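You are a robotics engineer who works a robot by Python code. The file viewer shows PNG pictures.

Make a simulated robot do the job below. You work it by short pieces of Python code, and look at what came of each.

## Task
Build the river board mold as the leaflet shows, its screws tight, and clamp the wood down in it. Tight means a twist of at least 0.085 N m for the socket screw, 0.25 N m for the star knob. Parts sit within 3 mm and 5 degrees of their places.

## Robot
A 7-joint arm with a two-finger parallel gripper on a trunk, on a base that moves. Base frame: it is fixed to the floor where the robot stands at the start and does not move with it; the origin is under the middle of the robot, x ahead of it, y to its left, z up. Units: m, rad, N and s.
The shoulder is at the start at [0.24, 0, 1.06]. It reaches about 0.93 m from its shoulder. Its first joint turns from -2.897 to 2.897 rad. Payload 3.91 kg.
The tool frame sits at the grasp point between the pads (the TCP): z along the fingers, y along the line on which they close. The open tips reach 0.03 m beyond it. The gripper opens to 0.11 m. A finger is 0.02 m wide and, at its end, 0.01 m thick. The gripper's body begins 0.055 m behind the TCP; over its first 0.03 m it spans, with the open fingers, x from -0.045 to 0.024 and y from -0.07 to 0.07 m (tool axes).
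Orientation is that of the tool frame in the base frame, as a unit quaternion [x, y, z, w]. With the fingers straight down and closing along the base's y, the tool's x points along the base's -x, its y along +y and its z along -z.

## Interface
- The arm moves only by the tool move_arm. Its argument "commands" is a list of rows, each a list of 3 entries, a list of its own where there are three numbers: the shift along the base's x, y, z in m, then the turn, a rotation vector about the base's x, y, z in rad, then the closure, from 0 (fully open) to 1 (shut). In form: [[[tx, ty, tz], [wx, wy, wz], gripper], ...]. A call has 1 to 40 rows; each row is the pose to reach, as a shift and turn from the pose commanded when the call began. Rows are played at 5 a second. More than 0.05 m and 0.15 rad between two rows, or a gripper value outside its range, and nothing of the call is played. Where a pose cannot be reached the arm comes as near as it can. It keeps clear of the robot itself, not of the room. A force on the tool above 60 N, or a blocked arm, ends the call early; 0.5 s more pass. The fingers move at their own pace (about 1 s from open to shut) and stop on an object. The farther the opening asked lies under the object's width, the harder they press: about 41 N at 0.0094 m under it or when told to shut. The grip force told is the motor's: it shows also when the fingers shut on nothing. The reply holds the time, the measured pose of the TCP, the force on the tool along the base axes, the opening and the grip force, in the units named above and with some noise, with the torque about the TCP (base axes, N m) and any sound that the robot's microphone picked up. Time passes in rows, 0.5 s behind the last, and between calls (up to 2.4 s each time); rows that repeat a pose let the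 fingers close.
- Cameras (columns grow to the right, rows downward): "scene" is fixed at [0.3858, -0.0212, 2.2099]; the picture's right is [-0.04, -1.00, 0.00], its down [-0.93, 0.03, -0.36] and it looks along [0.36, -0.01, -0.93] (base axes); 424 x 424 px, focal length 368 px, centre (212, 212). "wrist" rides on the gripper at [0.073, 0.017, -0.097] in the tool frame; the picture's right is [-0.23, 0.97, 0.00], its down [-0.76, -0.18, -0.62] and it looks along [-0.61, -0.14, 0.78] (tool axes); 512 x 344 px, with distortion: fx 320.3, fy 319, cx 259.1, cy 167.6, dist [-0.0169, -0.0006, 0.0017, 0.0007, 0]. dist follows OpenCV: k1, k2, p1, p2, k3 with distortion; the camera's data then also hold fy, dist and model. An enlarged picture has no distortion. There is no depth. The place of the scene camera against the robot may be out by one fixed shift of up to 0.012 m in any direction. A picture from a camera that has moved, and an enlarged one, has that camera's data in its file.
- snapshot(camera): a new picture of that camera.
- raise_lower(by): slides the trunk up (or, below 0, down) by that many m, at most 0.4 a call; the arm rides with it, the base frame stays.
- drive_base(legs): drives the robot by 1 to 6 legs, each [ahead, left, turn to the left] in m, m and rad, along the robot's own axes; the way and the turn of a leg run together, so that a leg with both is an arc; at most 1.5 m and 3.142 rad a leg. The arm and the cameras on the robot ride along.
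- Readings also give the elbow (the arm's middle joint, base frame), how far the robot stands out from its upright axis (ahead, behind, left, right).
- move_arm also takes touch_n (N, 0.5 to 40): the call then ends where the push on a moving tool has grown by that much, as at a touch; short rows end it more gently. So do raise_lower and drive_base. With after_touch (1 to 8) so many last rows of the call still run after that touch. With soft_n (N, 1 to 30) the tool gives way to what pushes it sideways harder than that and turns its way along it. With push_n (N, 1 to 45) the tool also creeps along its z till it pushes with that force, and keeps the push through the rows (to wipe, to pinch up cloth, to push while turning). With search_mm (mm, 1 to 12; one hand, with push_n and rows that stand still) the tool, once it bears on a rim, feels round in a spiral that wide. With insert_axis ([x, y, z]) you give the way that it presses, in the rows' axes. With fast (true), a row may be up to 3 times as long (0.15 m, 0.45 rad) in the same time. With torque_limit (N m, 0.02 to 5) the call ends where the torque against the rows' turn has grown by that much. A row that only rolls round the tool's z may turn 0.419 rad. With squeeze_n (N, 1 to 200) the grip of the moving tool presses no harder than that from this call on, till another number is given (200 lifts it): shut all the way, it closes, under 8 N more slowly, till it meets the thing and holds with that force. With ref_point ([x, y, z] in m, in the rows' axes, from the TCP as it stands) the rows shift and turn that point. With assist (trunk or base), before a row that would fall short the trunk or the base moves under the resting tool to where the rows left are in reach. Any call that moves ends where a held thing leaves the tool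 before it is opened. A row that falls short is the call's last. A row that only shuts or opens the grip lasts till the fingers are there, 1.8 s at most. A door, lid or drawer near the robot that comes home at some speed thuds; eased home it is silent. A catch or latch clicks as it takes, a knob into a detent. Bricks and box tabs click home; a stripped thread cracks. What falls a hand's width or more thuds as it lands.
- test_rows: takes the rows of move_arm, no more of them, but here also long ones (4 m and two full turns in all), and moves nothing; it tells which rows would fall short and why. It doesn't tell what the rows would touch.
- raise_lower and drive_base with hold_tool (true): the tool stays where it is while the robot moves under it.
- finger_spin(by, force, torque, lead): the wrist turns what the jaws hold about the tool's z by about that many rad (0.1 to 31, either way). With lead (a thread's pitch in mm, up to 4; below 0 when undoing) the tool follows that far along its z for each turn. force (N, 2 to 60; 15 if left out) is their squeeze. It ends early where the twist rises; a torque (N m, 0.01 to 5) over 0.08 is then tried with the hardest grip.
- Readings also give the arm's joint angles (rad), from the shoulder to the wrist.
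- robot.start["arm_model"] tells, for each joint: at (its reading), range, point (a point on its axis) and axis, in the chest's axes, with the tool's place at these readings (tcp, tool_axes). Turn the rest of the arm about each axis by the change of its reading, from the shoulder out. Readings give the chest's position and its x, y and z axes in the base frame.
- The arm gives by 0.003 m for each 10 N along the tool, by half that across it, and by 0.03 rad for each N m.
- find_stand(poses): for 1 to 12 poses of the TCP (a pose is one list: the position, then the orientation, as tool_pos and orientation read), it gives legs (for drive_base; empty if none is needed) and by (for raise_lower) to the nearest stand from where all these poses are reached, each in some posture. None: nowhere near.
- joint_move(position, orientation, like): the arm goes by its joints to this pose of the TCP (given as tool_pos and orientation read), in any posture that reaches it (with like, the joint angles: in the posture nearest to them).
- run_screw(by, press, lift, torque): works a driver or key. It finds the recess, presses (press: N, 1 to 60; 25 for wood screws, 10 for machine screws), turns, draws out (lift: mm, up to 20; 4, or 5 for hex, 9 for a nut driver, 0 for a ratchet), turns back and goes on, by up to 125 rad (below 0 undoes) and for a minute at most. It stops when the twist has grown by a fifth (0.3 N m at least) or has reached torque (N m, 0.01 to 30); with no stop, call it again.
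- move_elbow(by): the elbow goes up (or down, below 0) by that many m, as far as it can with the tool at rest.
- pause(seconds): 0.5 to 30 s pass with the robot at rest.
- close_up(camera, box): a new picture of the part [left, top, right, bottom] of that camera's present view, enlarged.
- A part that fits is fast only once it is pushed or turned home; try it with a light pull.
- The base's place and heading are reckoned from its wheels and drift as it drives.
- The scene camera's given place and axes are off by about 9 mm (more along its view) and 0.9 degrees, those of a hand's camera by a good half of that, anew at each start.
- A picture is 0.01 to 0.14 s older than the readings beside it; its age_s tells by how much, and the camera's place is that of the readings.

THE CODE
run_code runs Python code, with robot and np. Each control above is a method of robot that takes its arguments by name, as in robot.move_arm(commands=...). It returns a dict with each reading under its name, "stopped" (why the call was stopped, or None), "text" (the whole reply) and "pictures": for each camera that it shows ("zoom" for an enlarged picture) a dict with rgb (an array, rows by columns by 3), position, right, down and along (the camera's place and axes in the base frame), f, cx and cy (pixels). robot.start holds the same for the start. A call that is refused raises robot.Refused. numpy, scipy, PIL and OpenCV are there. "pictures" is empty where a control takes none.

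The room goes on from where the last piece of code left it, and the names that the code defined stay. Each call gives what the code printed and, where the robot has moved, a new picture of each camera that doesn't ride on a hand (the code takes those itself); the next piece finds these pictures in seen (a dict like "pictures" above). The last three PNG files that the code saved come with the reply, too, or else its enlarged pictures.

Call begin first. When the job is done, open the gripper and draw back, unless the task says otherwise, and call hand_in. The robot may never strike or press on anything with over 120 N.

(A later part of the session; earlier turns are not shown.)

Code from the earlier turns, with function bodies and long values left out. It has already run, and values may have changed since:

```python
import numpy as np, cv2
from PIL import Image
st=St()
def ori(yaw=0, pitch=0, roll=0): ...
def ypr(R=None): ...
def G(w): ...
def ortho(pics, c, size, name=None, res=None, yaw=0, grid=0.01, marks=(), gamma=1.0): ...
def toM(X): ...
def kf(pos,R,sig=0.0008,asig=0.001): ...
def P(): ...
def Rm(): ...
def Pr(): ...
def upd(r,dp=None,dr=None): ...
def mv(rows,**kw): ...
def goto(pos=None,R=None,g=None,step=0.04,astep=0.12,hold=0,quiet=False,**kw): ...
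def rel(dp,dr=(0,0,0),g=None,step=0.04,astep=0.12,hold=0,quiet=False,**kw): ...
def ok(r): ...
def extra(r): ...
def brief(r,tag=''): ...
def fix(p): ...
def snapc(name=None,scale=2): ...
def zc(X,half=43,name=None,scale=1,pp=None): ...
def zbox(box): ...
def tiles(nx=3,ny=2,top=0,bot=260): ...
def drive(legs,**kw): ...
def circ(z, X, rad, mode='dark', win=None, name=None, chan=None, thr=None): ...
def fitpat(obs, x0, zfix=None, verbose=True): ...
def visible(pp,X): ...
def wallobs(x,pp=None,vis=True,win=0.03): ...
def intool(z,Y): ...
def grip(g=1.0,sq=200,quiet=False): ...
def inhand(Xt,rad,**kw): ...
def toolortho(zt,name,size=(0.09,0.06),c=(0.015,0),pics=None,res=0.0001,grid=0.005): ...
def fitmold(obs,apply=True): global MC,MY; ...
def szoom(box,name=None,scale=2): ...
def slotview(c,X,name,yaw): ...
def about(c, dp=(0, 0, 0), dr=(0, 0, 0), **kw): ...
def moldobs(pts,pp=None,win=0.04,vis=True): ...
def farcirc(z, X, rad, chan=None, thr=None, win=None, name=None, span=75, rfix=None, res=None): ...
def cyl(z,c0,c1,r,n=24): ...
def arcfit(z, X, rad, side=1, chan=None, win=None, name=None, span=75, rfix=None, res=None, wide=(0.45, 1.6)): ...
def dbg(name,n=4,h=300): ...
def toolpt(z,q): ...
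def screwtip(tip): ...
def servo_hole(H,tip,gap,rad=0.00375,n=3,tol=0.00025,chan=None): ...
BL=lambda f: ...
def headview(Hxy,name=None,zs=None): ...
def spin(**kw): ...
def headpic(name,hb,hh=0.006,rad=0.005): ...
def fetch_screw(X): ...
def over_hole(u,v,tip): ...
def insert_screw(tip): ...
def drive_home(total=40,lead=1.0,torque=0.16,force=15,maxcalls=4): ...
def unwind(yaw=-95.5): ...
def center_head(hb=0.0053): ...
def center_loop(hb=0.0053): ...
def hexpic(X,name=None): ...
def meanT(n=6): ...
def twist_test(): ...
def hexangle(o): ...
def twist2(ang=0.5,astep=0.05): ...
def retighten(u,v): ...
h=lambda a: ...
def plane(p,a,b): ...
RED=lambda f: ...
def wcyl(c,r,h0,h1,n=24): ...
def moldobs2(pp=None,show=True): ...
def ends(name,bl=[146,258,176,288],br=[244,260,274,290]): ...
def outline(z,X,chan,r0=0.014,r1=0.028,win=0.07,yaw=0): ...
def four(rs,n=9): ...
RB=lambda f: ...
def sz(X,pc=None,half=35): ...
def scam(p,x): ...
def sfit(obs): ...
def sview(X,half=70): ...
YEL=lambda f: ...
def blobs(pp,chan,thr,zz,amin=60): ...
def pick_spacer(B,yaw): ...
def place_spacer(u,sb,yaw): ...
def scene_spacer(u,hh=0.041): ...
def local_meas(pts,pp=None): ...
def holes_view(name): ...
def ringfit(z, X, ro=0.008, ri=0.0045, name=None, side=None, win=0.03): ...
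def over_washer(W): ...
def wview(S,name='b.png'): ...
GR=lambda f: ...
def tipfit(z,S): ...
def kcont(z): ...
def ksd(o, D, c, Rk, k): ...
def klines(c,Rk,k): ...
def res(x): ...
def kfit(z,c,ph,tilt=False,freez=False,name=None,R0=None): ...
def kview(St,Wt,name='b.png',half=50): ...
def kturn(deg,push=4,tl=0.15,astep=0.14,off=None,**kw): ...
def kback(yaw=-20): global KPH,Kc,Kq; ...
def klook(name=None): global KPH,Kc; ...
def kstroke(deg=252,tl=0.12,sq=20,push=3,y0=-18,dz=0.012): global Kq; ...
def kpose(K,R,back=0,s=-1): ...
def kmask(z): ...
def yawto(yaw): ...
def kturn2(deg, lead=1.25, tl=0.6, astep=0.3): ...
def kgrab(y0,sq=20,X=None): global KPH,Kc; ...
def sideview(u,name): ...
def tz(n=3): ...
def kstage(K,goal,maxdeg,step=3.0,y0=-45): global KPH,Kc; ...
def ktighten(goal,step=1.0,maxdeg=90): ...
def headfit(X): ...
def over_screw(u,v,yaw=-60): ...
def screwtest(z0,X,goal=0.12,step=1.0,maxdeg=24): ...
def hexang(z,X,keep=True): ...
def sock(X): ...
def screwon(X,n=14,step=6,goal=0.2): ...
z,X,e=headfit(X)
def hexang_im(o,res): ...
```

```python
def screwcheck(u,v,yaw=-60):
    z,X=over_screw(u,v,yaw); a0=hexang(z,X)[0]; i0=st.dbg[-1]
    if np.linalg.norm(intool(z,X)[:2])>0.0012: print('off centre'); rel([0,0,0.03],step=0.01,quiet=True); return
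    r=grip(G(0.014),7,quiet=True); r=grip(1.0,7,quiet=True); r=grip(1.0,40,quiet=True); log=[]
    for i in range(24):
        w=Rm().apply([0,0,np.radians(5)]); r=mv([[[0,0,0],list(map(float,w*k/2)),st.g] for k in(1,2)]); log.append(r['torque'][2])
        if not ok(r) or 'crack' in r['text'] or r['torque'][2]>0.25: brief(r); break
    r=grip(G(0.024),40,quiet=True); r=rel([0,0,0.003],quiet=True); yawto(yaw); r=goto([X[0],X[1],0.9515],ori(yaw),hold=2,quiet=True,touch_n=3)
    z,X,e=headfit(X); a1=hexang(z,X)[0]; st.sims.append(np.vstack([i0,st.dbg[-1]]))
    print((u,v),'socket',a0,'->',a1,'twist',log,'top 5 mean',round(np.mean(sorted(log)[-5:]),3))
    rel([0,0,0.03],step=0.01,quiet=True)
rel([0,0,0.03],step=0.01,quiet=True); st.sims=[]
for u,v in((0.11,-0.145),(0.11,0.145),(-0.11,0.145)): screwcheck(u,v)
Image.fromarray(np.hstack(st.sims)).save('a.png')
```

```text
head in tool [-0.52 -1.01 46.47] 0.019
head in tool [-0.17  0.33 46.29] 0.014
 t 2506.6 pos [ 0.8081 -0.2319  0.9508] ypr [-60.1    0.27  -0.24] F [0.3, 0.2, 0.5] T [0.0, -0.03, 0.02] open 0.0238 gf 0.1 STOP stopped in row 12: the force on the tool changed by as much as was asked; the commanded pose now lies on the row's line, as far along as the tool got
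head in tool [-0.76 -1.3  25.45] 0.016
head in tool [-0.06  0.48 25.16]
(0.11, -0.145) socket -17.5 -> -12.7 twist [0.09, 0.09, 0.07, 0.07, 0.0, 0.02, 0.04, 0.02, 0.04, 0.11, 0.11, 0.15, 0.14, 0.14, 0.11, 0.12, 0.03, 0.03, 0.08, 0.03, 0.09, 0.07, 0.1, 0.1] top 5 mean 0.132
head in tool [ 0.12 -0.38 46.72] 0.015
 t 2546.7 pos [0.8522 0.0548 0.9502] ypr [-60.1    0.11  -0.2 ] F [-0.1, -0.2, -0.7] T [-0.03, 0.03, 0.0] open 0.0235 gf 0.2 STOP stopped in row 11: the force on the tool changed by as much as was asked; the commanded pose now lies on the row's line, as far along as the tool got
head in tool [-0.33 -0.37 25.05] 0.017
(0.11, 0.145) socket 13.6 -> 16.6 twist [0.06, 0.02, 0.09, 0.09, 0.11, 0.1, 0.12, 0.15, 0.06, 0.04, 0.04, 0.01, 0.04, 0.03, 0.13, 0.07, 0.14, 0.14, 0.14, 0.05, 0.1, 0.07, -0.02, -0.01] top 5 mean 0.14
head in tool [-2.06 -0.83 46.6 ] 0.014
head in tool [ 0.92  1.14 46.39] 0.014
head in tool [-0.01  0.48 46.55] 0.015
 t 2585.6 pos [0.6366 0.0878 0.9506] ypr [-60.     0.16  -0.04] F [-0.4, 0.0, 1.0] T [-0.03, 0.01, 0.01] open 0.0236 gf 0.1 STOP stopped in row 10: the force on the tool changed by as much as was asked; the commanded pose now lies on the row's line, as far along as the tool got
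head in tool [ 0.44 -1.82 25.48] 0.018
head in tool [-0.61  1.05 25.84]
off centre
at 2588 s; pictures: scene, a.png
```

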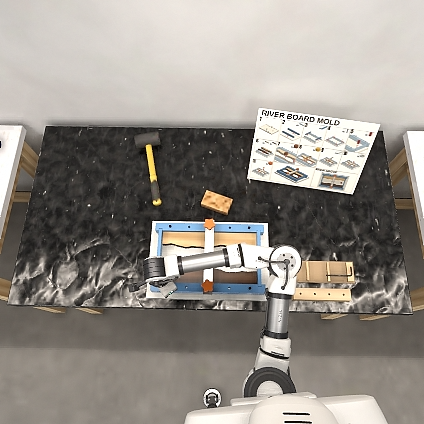

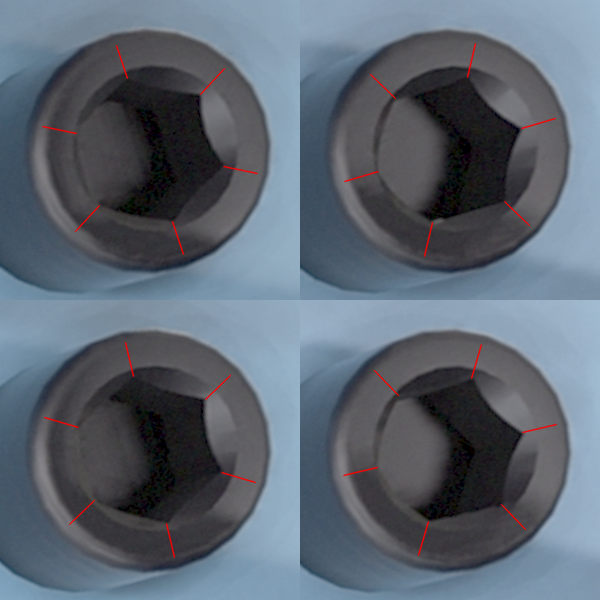

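```python
_over=over_screw
def over_screw(u,v,yaw=-60):
    z,X=_over(u,v,yaw)
    for i in range(5):
        q=intool(z,X)
        if np.linalg.norm(q[:2])<0.0006: break
        d=Rm().apply([q[0],q[1],0])*0.4; rel([d[0],d[1],0],hold=2,quiet=True); z,X,e=headfit(X); print('  head in tool',np.round(intool(z,X)*1000,2))
    return z,X
screwcheck(-0.11,0.145)
Image.fromarray(np.hstack(st.sims)).save('a.png')
```

```text
head in tool [ 1.92  0.42 46.02] 0.017
head in tool [-0.3  -0.3  46.71] 0.006
 t 2596.7 pos [0.6331 0.0895 0.9513] ypr [-60.1   -0.21   0.14] F [-0.2, 0.7, 0.2] T [0.01, 0.02, 0.03] open 0.0236 gf 0.0 STOP stopped in row 12: the force on the tool changed by as much as was asked; the commanded pose now lies on the row's line, as far along as the tool got
head in tool [-2.3   0.02 26.46] 0.018
head in tool [ 1.37 -0.33 26.01]
  head in tool [ 1.48 -0.36 25.71]
  head in tool [-0.16 -0.19 26.02]
(-0.11, 0.145) socket 13.0 -> 17.3 twist [0.03, 0.07, 0.11, 0.14, 0.09, 0.1, 0.12, 0.08, 0.13, 0.01, 0.05, -0.04, 0.06, 0.05, 0.08, 0.1, 0.1, 0.08, 0.11, 0.16, 0.11, 0.09, 0.04, 0.0] top 5 mean 0.132
at 2627 s; pictures: scene, a.png
```

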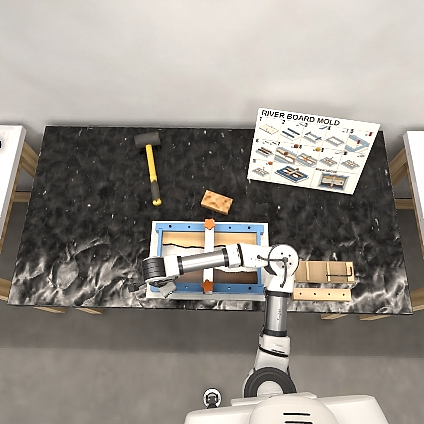

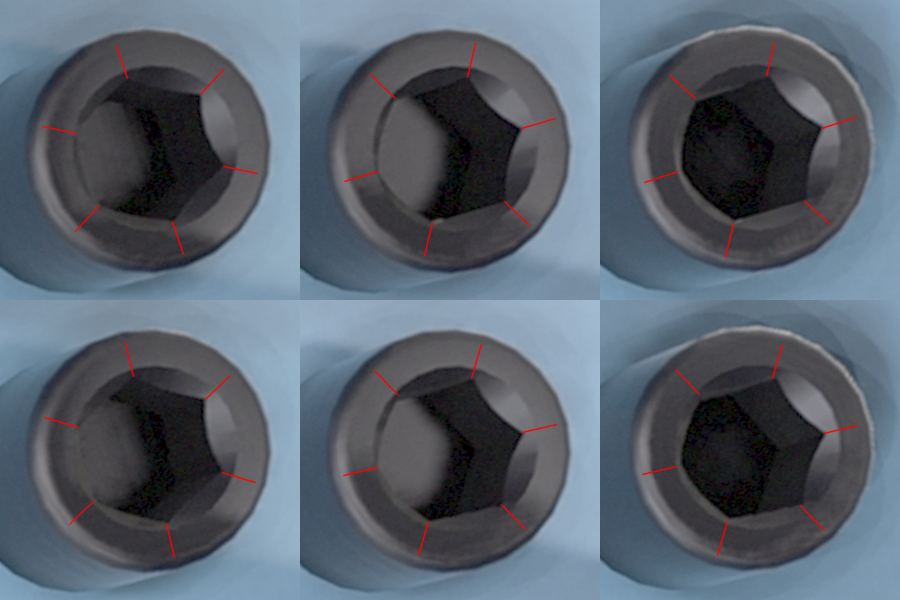

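```python
r=goto([P()[0],P()[1],1.08],step=0.02,g=0.0,quiet=True)
r=goto([0.66,-0.38,1.12],ori(-90),g=0.0,hold=2)
r=drive([[-0.14,0,0]])
r=upd(robot.pause(seconds=3))
s1=robot.close_up(camera='scene',box=[140,185,280,325])['pictures']['zoom']['rgb']
Image.fromarray(s1).resize((s1.shape[1]*2,s1.shape[0]*2),Image.LANCZOS).save('a.png')
```

```text
t 2631.9 pos [ 0.6611 -0.3809  1.1203] ypr [-90.     0.09   0.  ] F [-0.9, -0.3, 0.5] T [-0.01, 0.05, 0.01] open 0.1099 gf 0.1  mean force: [-0.24, -0.87, -0.05]
 t 2633.5 pos [ 0.523  -0.3765  1.1214] ypr [-90.16   0.24  -0.08] F [-0.2, 0.3, 0.6] T [0.0, -0.02, 0.04] open 0.1099 gf 0.0  
base [-0.0958, -0.1623, -0.044] chest [0.045, -0.1669, 1.0802] elbow [0.2094, -0.5047, 1.2049]
at 2636 s; pictures: scene, a.png
```

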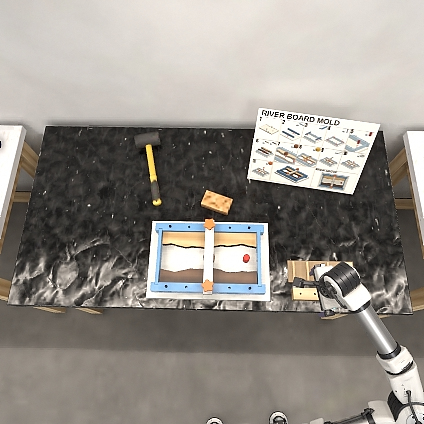

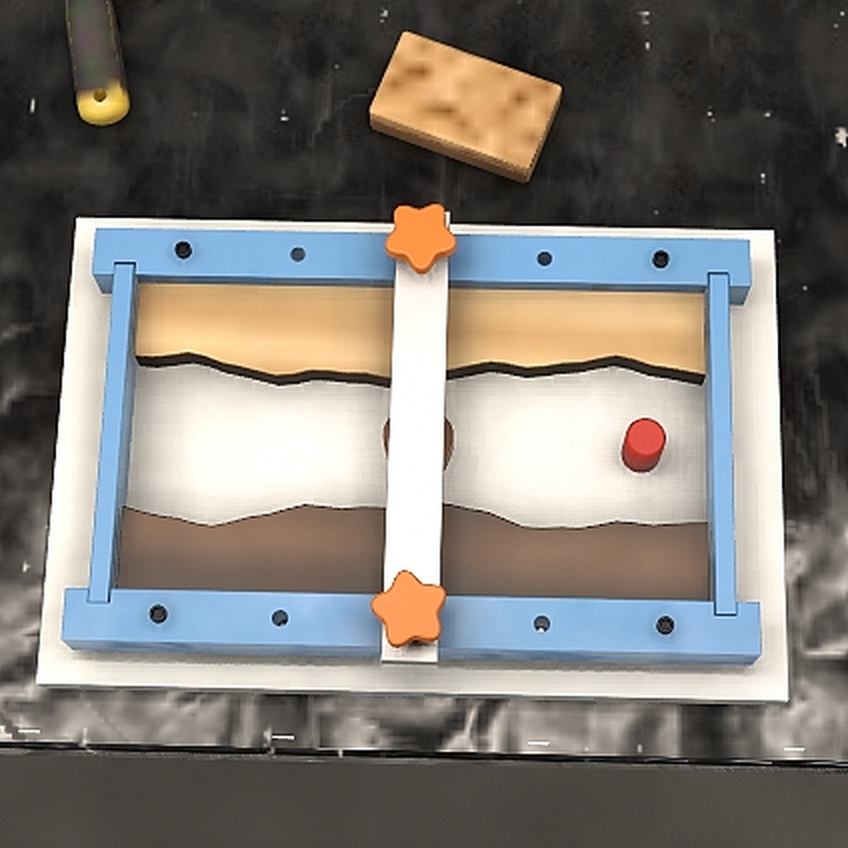

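Request:
hand_in()

```text
Handed in.
```

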